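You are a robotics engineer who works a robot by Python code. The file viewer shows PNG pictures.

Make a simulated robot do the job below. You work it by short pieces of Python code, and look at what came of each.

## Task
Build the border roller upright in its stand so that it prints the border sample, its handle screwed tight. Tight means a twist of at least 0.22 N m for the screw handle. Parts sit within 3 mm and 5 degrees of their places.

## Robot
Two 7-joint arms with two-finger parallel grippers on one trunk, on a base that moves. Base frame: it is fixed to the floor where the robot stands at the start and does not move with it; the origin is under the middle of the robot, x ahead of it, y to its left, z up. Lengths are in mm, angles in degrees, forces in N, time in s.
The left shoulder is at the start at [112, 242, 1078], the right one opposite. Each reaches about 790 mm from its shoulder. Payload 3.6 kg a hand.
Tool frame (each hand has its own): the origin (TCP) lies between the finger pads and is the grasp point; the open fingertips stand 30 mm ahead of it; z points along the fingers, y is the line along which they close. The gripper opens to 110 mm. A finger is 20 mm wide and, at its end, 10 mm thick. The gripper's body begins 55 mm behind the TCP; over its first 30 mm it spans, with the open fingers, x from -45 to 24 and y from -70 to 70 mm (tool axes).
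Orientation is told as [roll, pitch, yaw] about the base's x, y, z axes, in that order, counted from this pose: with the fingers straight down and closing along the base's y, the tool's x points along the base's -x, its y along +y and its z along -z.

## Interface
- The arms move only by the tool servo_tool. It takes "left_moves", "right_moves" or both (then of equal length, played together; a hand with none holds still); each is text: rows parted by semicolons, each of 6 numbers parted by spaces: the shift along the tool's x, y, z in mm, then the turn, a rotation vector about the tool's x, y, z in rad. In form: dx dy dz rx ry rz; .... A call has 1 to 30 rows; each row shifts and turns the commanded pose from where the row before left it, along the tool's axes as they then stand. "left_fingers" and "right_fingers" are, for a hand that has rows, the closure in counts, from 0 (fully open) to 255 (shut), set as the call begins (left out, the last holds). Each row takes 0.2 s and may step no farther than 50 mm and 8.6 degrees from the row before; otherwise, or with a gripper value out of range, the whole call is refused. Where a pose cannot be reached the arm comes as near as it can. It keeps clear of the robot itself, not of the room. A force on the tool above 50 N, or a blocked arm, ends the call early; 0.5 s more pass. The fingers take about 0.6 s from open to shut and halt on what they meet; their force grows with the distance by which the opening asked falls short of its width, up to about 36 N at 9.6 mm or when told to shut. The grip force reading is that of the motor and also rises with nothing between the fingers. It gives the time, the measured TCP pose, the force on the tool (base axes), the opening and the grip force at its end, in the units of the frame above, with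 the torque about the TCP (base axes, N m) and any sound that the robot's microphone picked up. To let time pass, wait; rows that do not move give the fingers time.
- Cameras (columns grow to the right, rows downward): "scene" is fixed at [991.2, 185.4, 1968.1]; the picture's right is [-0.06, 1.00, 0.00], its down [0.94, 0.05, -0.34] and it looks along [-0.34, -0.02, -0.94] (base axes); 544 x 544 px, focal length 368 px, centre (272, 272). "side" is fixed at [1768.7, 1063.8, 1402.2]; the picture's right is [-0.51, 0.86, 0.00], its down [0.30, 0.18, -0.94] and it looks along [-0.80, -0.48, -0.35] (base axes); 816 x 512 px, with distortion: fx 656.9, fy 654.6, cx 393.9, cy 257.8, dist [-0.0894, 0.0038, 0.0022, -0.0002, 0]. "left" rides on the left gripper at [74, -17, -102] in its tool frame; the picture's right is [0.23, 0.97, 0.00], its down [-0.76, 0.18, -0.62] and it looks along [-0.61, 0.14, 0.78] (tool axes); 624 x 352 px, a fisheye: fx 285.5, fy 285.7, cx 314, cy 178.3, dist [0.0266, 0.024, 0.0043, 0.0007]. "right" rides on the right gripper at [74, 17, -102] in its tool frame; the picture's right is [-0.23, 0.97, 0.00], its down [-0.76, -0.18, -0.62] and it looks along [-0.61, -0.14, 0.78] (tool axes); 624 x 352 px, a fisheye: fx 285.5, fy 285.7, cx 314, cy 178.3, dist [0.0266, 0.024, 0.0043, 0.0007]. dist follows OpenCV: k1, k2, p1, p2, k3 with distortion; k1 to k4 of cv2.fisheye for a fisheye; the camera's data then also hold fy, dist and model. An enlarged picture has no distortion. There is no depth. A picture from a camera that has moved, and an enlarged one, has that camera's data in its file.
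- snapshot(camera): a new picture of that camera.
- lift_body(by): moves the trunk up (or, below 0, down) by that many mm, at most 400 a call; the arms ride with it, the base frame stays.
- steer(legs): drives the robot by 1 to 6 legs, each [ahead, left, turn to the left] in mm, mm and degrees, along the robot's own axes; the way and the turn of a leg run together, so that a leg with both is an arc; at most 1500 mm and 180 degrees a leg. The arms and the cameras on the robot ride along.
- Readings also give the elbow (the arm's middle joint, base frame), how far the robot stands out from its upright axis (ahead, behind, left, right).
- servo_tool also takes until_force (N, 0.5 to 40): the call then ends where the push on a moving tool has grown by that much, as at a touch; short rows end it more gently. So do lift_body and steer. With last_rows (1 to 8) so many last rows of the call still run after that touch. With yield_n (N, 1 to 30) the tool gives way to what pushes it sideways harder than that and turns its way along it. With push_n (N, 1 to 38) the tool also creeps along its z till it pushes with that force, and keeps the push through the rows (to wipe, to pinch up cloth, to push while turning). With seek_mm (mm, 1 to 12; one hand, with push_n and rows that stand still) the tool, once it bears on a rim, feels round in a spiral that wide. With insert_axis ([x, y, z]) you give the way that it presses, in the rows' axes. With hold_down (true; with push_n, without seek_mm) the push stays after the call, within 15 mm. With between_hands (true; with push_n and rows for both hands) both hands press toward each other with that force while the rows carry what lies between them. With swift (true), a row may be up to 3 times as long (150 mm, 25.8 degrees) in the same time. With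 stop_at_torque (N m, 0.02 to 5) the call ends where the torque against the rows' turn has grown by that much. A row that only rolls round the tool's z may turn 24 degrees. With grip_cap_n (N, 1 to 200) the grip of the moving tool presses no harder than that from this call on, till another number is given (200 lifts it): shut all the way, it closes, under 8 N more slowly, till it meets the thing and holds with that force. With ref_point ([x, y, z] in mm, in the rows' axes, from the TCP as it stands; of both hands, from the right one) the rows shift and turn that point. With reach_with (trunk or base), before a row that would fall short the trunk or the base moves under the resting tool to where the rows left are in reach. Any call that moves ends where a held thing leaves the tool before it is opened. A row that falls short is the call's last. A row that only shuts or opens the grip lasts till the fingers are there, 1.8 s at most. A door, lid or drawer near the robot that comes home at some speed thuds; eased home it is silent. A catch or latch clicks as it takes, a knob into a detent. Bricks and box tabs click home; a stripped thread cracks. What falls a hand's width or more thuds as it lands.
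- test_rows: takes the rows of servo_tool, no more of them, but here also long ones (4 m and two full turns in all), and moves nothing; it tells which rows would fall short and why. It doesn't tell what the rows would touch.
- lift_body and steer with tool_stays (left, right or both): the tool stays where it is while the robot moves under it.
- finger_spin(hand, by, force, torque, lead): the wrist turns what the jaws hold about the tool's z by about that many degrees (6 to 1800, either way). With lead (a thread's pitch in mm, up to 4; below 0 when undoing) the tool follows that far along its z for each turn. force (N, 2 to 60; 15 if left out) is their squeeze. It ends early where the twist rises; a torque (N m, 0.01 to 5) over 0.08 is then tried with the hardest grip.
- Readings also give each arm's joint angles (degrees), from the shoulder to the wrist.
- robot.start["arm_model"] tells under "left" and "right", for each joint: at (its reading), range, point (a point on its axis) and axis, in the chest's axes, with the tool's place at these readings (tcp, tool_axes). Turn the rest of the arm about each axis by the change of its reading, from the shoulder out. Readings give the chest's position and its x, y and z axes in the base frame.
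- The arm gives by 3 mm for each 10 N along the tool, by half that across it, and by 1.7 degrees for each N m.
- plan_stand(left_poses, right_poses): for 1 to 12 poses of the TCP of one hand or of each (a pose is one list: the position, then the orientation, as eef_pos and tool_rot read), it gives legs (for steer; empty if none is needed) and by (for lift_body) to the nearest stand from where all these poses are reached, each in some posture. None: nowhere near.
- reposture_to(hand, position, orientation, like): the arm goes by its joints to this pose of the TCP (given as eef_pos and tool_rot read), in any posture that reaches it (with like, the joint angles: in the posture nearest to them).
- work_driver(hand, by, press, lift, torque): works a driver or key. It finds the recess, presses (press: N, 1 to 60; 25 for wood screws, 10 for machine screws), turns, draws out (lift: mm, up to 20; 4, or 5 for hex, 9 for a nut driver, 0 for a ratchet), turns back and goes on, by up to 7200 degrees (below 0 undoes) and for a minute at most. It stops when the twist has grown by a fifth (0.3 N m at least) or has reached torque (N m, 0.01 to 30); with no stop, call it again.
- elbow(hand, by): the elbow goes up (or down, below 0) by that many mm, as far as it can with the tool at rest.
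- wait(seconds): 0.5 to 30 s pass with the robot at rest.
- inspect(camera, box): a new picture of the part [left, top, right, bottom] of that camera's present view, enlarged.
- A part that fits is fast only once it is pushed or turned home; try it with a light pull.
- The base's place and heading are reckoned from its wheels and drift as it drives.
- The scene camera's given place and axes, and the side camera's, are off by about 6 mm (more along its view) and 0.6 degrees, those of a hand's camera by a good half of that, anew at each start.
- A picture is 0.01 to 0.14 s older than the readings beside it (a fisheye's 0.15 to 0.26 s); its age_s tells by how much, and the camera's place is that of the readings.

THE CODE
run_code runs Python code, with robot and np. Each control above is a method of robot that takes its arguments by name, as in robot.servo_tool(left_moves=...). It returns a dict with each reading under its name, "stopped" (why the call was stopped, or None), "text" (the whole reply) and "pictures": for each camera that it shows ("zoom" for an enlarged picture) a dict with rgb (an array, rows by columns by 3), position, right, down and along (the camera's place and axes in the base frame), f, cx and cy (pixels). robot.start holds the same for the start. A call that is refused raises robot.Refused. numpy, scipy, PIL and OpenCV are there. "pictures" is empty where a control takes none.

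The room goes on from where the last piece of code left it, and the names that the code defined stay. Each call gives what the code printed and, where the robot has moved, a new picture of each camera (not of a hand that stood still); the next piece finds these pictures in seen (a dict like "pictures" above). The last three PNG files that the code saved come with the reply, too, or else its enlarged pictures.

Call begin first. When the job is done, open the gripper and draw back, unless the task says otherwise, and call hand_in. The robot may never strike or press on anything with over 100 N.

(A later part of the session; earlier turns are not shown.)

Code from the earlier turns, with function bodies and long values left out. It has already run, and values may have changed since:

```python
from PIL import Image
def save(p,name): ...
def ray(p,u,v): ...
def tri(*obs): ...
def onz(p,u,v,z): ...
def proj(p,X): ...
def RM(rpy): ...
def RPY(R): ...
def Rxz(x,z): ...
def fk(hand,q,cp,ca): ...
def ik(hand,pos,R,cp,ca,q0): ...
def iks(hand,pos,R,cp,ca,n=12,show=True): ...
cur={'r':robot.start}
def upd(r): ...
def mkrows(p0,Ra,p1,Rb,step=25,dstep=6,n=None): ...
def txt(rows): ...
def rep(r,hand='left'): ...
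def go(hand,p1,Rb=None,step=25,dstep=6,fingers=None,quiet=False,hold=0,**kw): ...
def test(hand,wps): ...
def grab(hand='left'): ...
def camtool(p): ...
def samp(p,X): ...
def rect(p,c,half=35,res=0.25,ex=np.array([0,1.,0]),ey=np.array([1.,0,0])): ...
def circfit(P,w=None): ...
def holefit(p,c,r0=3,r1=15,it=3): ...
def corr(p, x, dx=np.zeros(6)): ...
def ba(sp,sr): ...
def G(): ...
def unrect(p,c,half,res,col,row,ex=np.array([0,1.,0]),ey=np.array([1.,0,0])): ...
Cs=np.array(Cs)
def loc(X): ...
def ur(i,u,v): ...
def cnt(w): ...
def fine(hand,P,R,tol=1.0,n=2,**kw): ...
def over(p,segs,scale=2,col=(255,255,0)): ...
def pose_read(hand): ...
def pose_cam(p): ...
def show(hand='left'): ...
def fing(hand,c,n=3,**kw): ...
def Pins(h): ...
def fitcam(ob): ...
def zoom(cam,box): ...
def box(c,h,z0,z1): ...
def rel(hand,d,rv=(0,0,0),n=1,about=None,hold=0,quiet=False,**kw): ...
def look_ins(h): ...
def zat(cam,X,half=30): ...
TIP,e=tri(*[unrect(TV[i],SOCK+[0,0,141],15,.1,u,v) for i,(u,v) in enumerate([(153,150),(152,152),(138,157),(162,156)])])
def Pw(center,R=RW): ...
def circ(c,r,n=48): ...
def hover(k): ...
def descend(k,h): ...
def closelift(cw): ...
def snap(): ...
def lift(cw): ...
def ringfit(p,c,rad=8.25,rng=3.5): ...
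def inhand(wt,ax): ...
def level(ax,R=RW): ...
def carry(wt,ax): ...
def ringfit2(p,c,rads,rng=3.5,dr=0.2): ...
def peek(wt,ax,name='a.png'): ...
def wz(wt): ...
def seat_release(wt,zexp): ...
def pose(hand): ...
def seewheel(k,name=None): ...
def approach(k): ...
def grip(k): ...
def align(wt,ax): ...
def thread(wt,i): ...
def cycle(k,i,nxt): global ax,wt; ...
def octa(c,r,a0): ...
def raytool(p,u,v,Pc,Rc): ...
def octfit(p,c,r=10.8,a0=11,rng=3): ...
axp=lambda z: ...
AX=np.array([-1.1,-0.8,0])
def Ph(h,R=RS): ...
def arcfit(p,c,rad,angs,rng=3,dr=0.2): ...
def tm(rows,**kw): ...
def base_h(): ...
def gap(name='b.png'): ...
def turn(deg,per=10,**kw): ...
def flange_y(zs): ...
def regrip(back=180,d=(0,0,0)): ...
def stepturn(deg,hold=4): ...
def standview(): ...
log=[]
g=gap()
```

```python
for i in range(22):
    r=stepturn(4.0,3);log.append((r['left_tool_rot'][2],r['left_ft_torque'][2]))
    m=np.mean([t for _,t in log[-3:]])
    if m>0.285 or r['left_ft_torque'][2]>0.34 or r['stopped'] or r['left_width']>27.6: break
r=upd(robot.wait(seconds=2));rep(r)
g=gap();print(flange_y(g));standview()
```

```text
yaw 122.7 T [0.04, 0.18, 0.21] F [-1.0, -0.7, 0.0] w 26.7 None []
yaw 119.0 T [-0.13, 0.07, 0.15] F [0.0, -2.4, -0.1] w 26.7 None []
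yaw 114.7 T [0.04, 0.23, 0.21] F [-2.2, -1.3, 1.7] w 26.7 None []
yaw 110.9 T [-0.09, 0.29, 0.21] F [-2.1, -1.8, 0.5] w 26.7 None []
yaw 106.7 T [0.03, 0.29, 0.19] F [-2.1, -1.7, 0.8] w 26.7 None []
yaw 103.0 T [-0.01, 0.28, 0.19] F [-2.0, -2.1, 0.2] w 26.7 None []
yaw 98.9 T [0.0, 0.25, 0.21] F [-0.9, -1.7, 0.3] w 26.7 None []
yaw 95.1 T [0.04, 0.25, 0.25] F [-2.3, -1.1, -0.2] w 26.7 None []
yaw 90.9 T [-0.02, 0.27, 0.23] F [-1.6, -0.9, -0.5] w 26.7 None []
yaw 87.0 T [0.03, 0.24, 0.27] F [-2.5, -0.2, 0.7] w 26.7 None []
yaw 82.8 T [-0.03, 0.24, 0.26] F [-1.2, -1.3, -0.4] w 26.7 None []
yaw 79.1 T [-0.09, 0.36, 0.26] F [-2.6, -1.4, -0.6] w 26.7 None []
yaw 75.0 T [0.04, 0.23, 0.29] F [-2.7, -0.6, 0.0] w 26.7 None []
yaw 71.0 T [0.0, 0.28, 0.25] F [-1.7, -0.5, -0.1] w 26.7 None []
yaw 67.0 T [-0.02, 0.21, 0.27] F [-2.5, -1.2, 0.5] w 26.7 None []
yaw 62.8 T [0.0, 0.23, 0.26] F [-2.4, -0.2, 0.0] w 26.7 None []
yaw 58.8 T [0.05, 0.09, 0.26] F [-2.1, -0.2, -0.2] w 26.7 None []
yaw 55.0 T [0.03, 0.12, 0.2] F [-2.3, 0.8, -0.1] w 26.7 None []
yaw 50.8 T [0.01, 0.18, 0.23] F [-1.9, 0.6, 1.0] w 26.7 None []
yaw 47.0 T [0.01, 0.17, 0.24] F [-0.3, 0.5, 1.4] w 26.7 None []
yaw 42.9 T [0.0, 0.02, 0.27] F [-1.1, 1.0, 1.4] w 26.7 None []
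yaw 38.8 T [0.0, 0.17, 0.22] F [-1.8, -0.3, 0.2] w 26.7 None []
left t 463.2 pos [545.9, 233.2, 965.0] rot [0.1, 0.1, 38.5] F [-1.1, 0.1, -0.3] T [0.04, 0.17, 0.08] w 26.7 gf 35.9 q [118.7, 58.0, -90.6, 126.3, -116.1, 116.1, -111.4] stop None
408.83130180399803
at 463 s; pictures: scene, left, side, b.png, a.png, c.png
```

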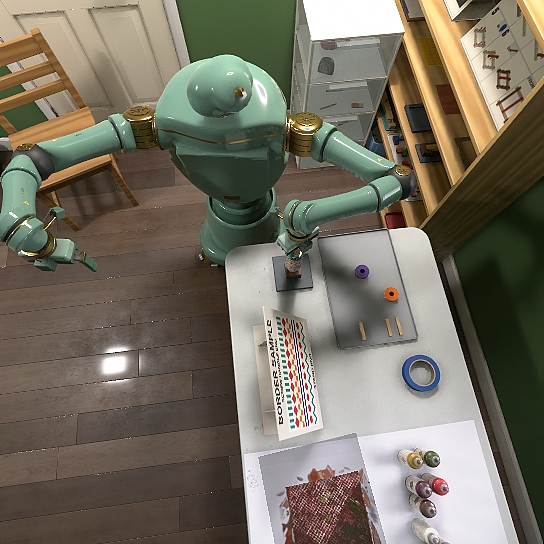

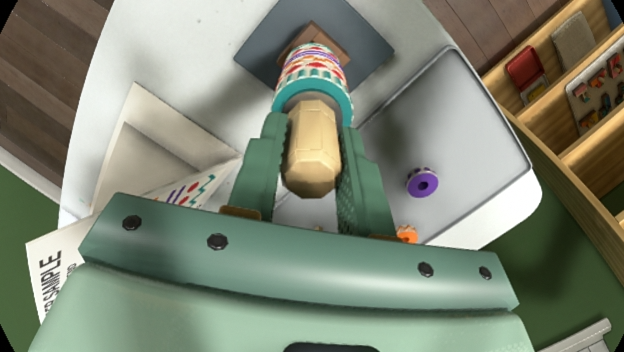

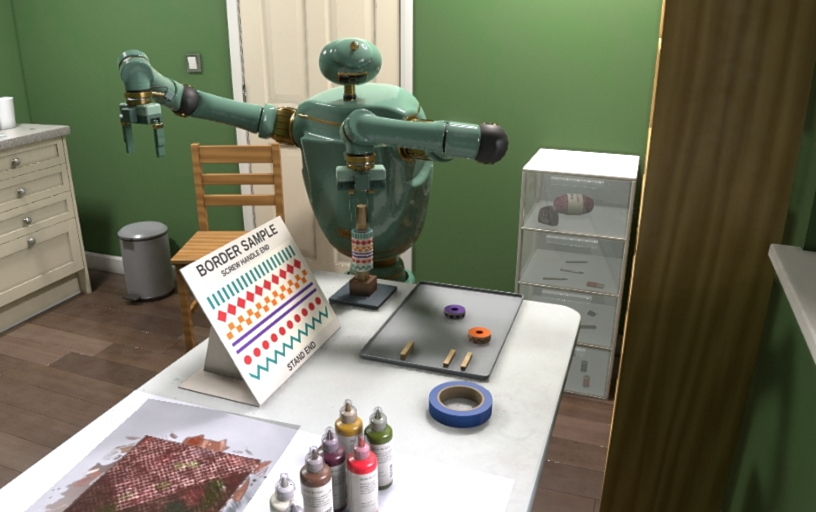

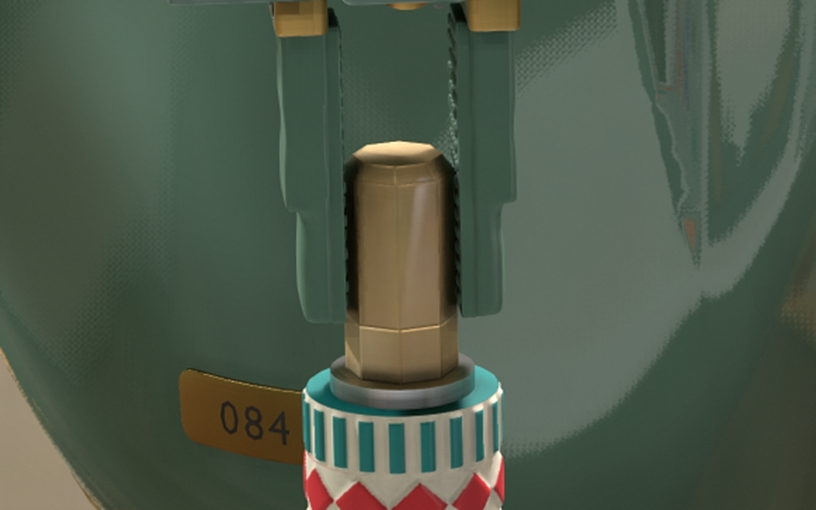

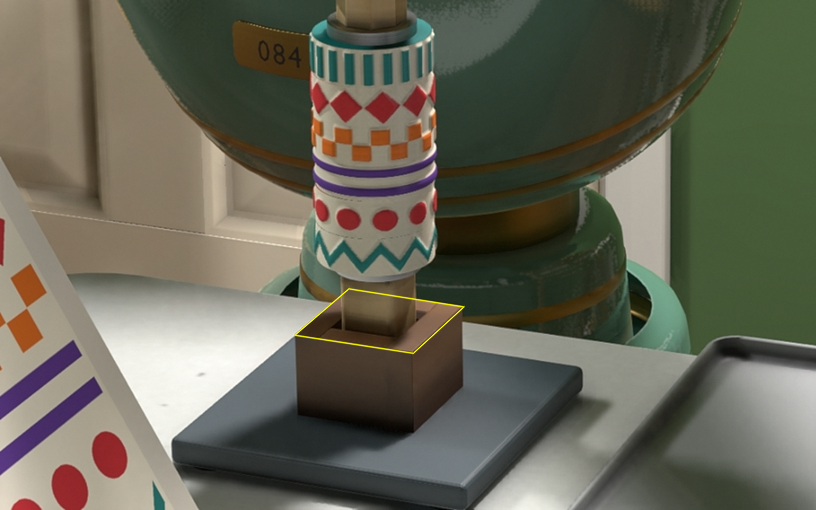

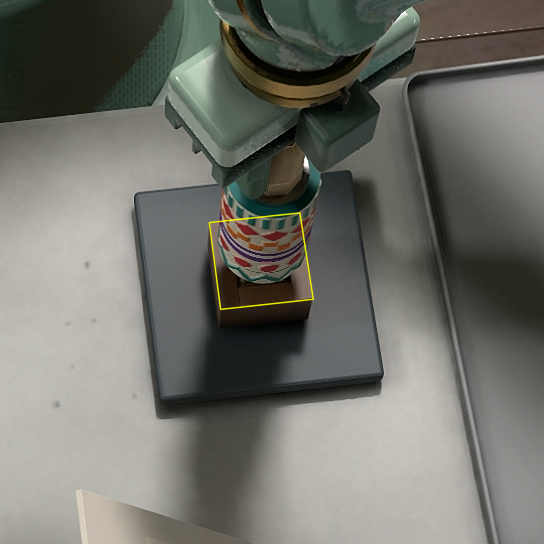

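```python
def handle_view(name):
    P,R=pose('left');ht=np.array([546.2,233.8,TIP[2]-15+57.3])
    pz=zat('left',ht,45);Pc,Rc=pose_cam(snap());c=Pc+Rc@AX;c[2]=ht[2]+Pc[2]-P[2]
    im=rect(pz,c,20,0.06);Image.fromarray(im).save(name);return pz,c,RPY(Rc)[2]
pz,c_,yw=handle_view('a.png');print(yw);save(pz,'b.png')
print(cur['r']['text'])
```

```text
38.47522001836325
time_s: 463.2
left_eef_pos: [545.9, 233.2, 965.0]
left_tool_rot: [0.1, 0.1, 38.5]
left_ft_force: [-1.1, 0.1, -0.3]
left_mean force: [-1.74, 0.02, -0.03]
left_ft_torque: [0.04, 0.17, 0.08]
left_width: 26.7
left_finger_force: 35.9
left_joint angles: [118.7, 58.0, -90.6, 126.3, -116.1, 116.1, -111.4]
left_elbow: [414.8, 489.8, 1128.1]
right_eef_pos: [677.1, -355.5, 1093.9]
right_tool_rot: [0.0, 0.1, 0.1]
right_ft_force: [0.3, 0.2, 0.1]
right_mean force: [-0.02, -0.03, -0.02]
right_ft_torque: [-0.01, -0.01, 0.0]
right_width: 110.0
right_finger_force: 0.0
right_joint angles: [128.2, 50.3, -88.2, 77.9, -138.6, 147.5, 150.3]
right_elbow: [434.5, -464.3, 1170.0]
trunk travel left (down, up): [-198.0, 565.0]
robot x, y, heading: [120.2, -0.5, 0.1]
stands out: [613.0, 276.0, 553.0, 527.0]
chest position: [211.3, 0.7, 1084.5]
chest axes: [[0.9672, 0.0001, -0.2541], [-0.0001, 1.0, 0.0], [0.2541, 0.0001, 0.9672]]
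at 463 s; pictures: a.png, b.png
```

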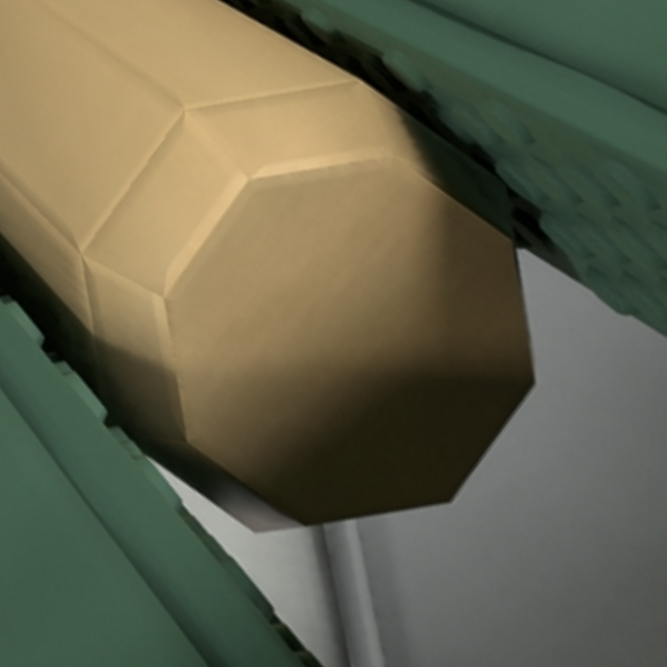

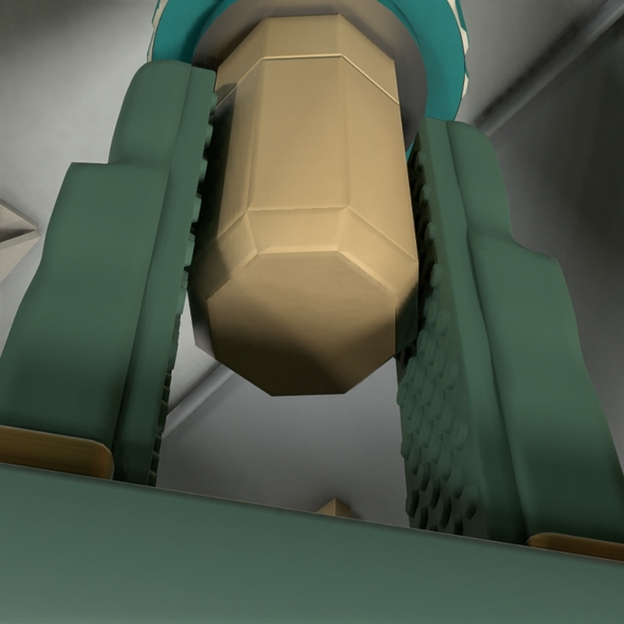

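```python
regrip(105,[-0.8,0,-2])
r=upd(robot.wait(seconds=0.5));rep(r)
pz,c_,yw=handle_view('a.png');print('yaw before',yw)
r=turn(15,3,stop_at_torque=0.28);print([l for l in r['text'].split('\n') if 'sound' in l.lower()])
pz,c_,yw=handle_view('b.png');print('yaw after',yw)
```

```text
left t 464.2 pos [546.4, 233.1, 965.1] rot [0.1, 0.1, 38.5] F [-0.8, 0.6, -0.5] T [-0.02, -0.02, 0.0] w 39.8 gf 0.1 q [118.7, 57.9, -90.6, 126.2, -116.1, 116.1, -111.4] stop None
left t 468.3 pos [544.9, 233.9, 963.2] rot [0.2, 0.2, 143.5] F [0.0, -0.4, 1.3] T [0.01, 0.01, 0.04] w 27.0 gf 36.2 q [107.5, 57.6, -78.0, 126.7, -123.8, 124.9, -10.1] stop None
left t 468.8 pos [544.9, 233.9, 963.2] rot [0.2, 0.2, 143.5] F [-0.9, 0.2, 1.1] T [-0.01, -0.04, 0.01] w 27.0 gf 36.0 q [107.5, 57.6, -78.0, 126.8, -123.8, 124.9, -10.1] stop None
yaw before 143.39210786930767
left t 469.6 pos [545.8, 233.2, 962.7] rot [0.3, 0.2, 142.3] F [-0.4, 0.0, 1.2] T [0.02, -0.03, -0.01] w 27.0 gf 36.1 q [107.7, 57.5, -78.3, 126.5, -123.8, 124.8, -11.3] stop stopped in row 2 (left hand): the torque grew by the amount asked; the commanded pose is now the measured one
[]
yaw after 142.3644866759996
at 470 s; pictures: scene, left, side, a.png, b.png
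```

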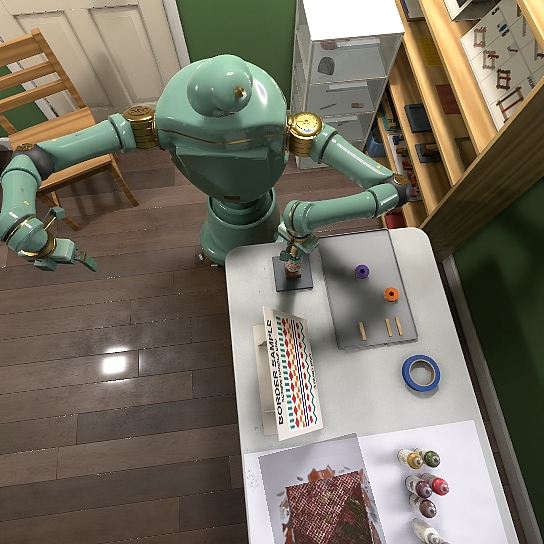

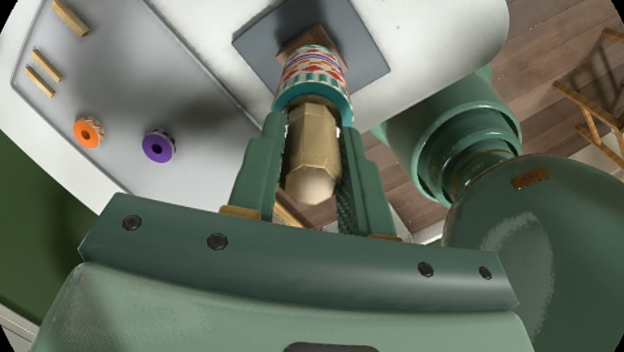

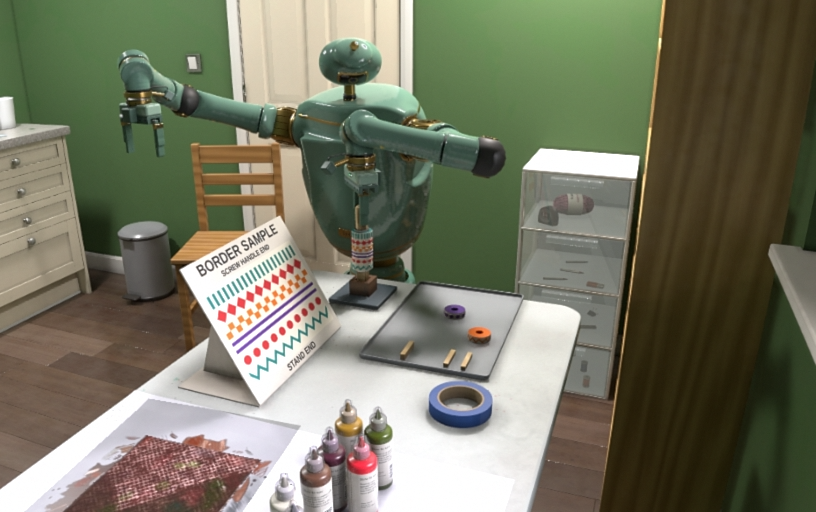

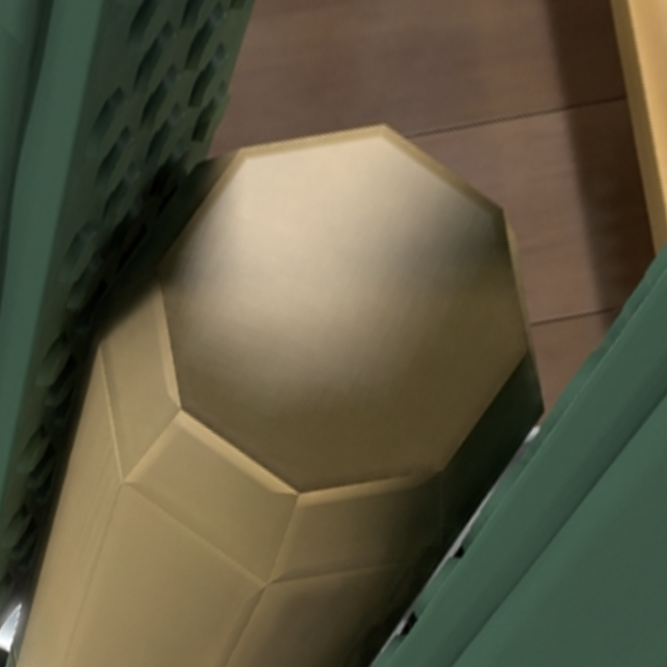

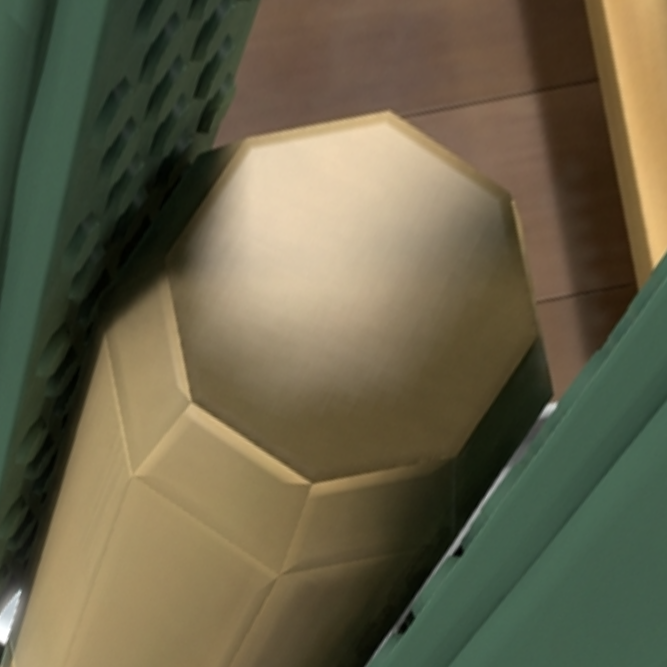

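```python
for i in range(2):
    r=upd(robot.servo_tool(left_moves=txt([np.array([0,0,0,0,0,np.radians(3)])]*2)));rep(r)
    print([k for k in r if k not in robot.start])
fing('left',cnt(50),4)
upd(robot.wait(seconds=0.5));pz,c_,yw=handle_view('a.png')
rel('left',[0,0,70],n=7)
go('left',[470,400,1070],RM([0,0,110]),step=20,fingers=0)
upd(robot.wait(seconds=3))
save(zoom('side',[275,195,455,315]),'b.png');save(zoom('side',[170,190,400,410]),'c.png')
```

```text
left t 470.8 pos [545.3, 233.8, 962.4] rot [0.0, -0.1, 137.0] F [0.9, 0.7, 1.1] T [0.04, 0.02, 0.22] w 27.0 gf 36.6 q [108.4, 57.5, -79.0, 126.7, -123.4, 124.4, -16.3] stop None
["left joints allow a turn about the tool's z of"]
left t 471.5 pos [544.8, 234.0, 962.3] rot [-0.2, 0.1, 131.4] F [0.3, 1.5, 4.6] T [0.01, -0.07, 0.35] w 26.9 gf 36.1 q [109.0, 57.7, -79.8, 126.9, -123.0, 123.8, -21.5] stop None
["left joints allow a turn about the tool's z of"]
left t 473.1 pos [545.2, 233.9, 962.2] rot [-0.1, 0.0, 131.4] F [0.1, 0.4, -0.4] T [0.01, -0.01, -0.02] w 49.9 gf 0.1 q [109.0, 57.6, -79.8, 126.8, -123.0, 123.9, -21.5] stop None
left t 475.4 pos [544.3, 233.3, 1031.3] rot [0.4, 0.5, 130.5] F [0.9, -0.5, -0.3] T [-0.01, -0.02, 0.0] w 49.9 gf 0.1 q [119.2, 55.6, -78.1, 121.8, -118.6, 132.7, -28.4] stop None
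left t 477.8 pos [470.5, 401.4, 1072.2] rot [-0.1, -0.2, 110.2] F [1.0, -0.1, -0.2] T [0.03, -0.03, 0.0] w 110.1 gf 0.1 q [152.7, 85.7, -101.2, 122.7, -140.7, 165.0, -102.0] stop None
at 481 s; pictures: scene, left, side, a.png, b.png, c.png
```

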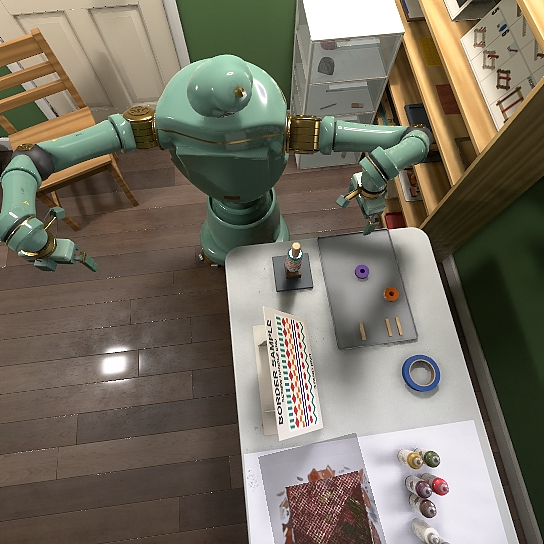

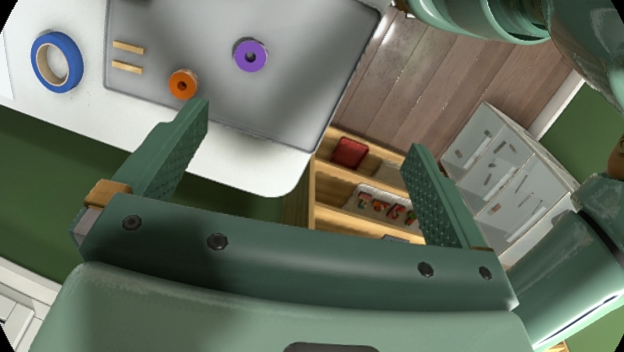

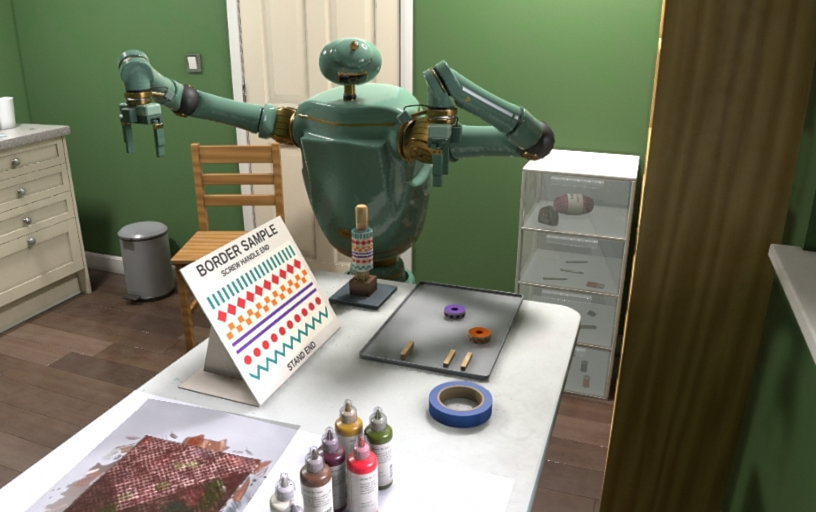

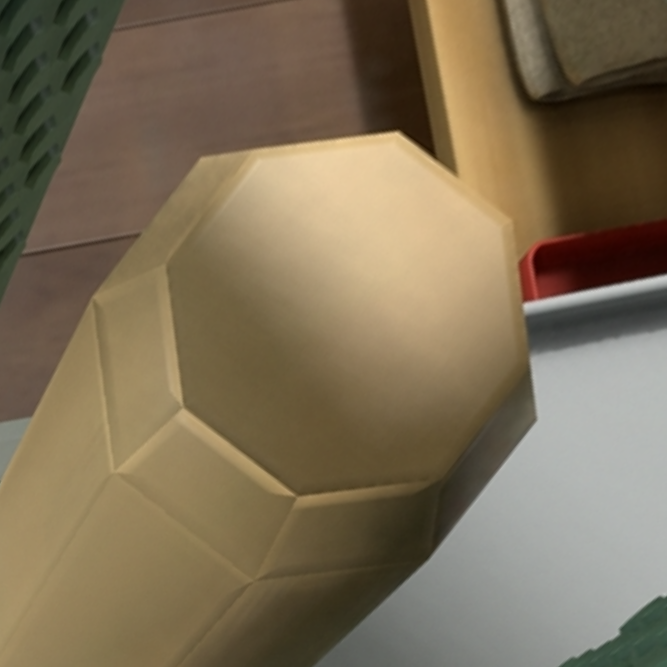

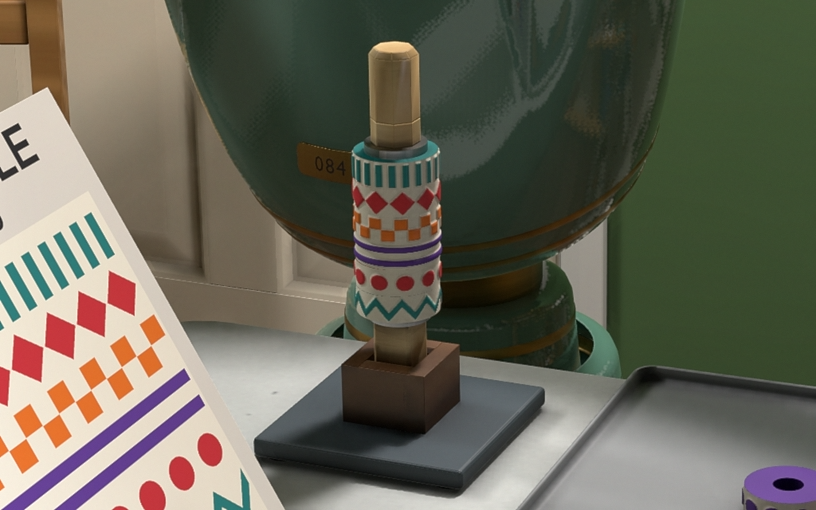

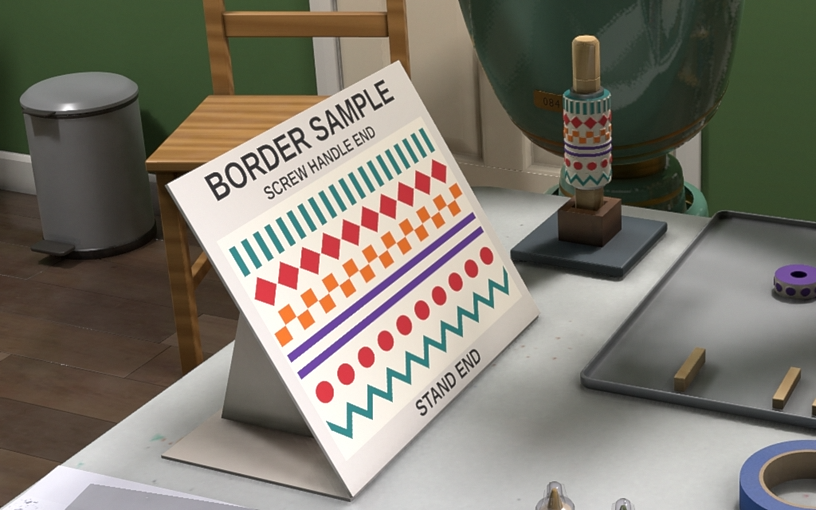

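Request:
hand_in()

```text
Handed in.
```

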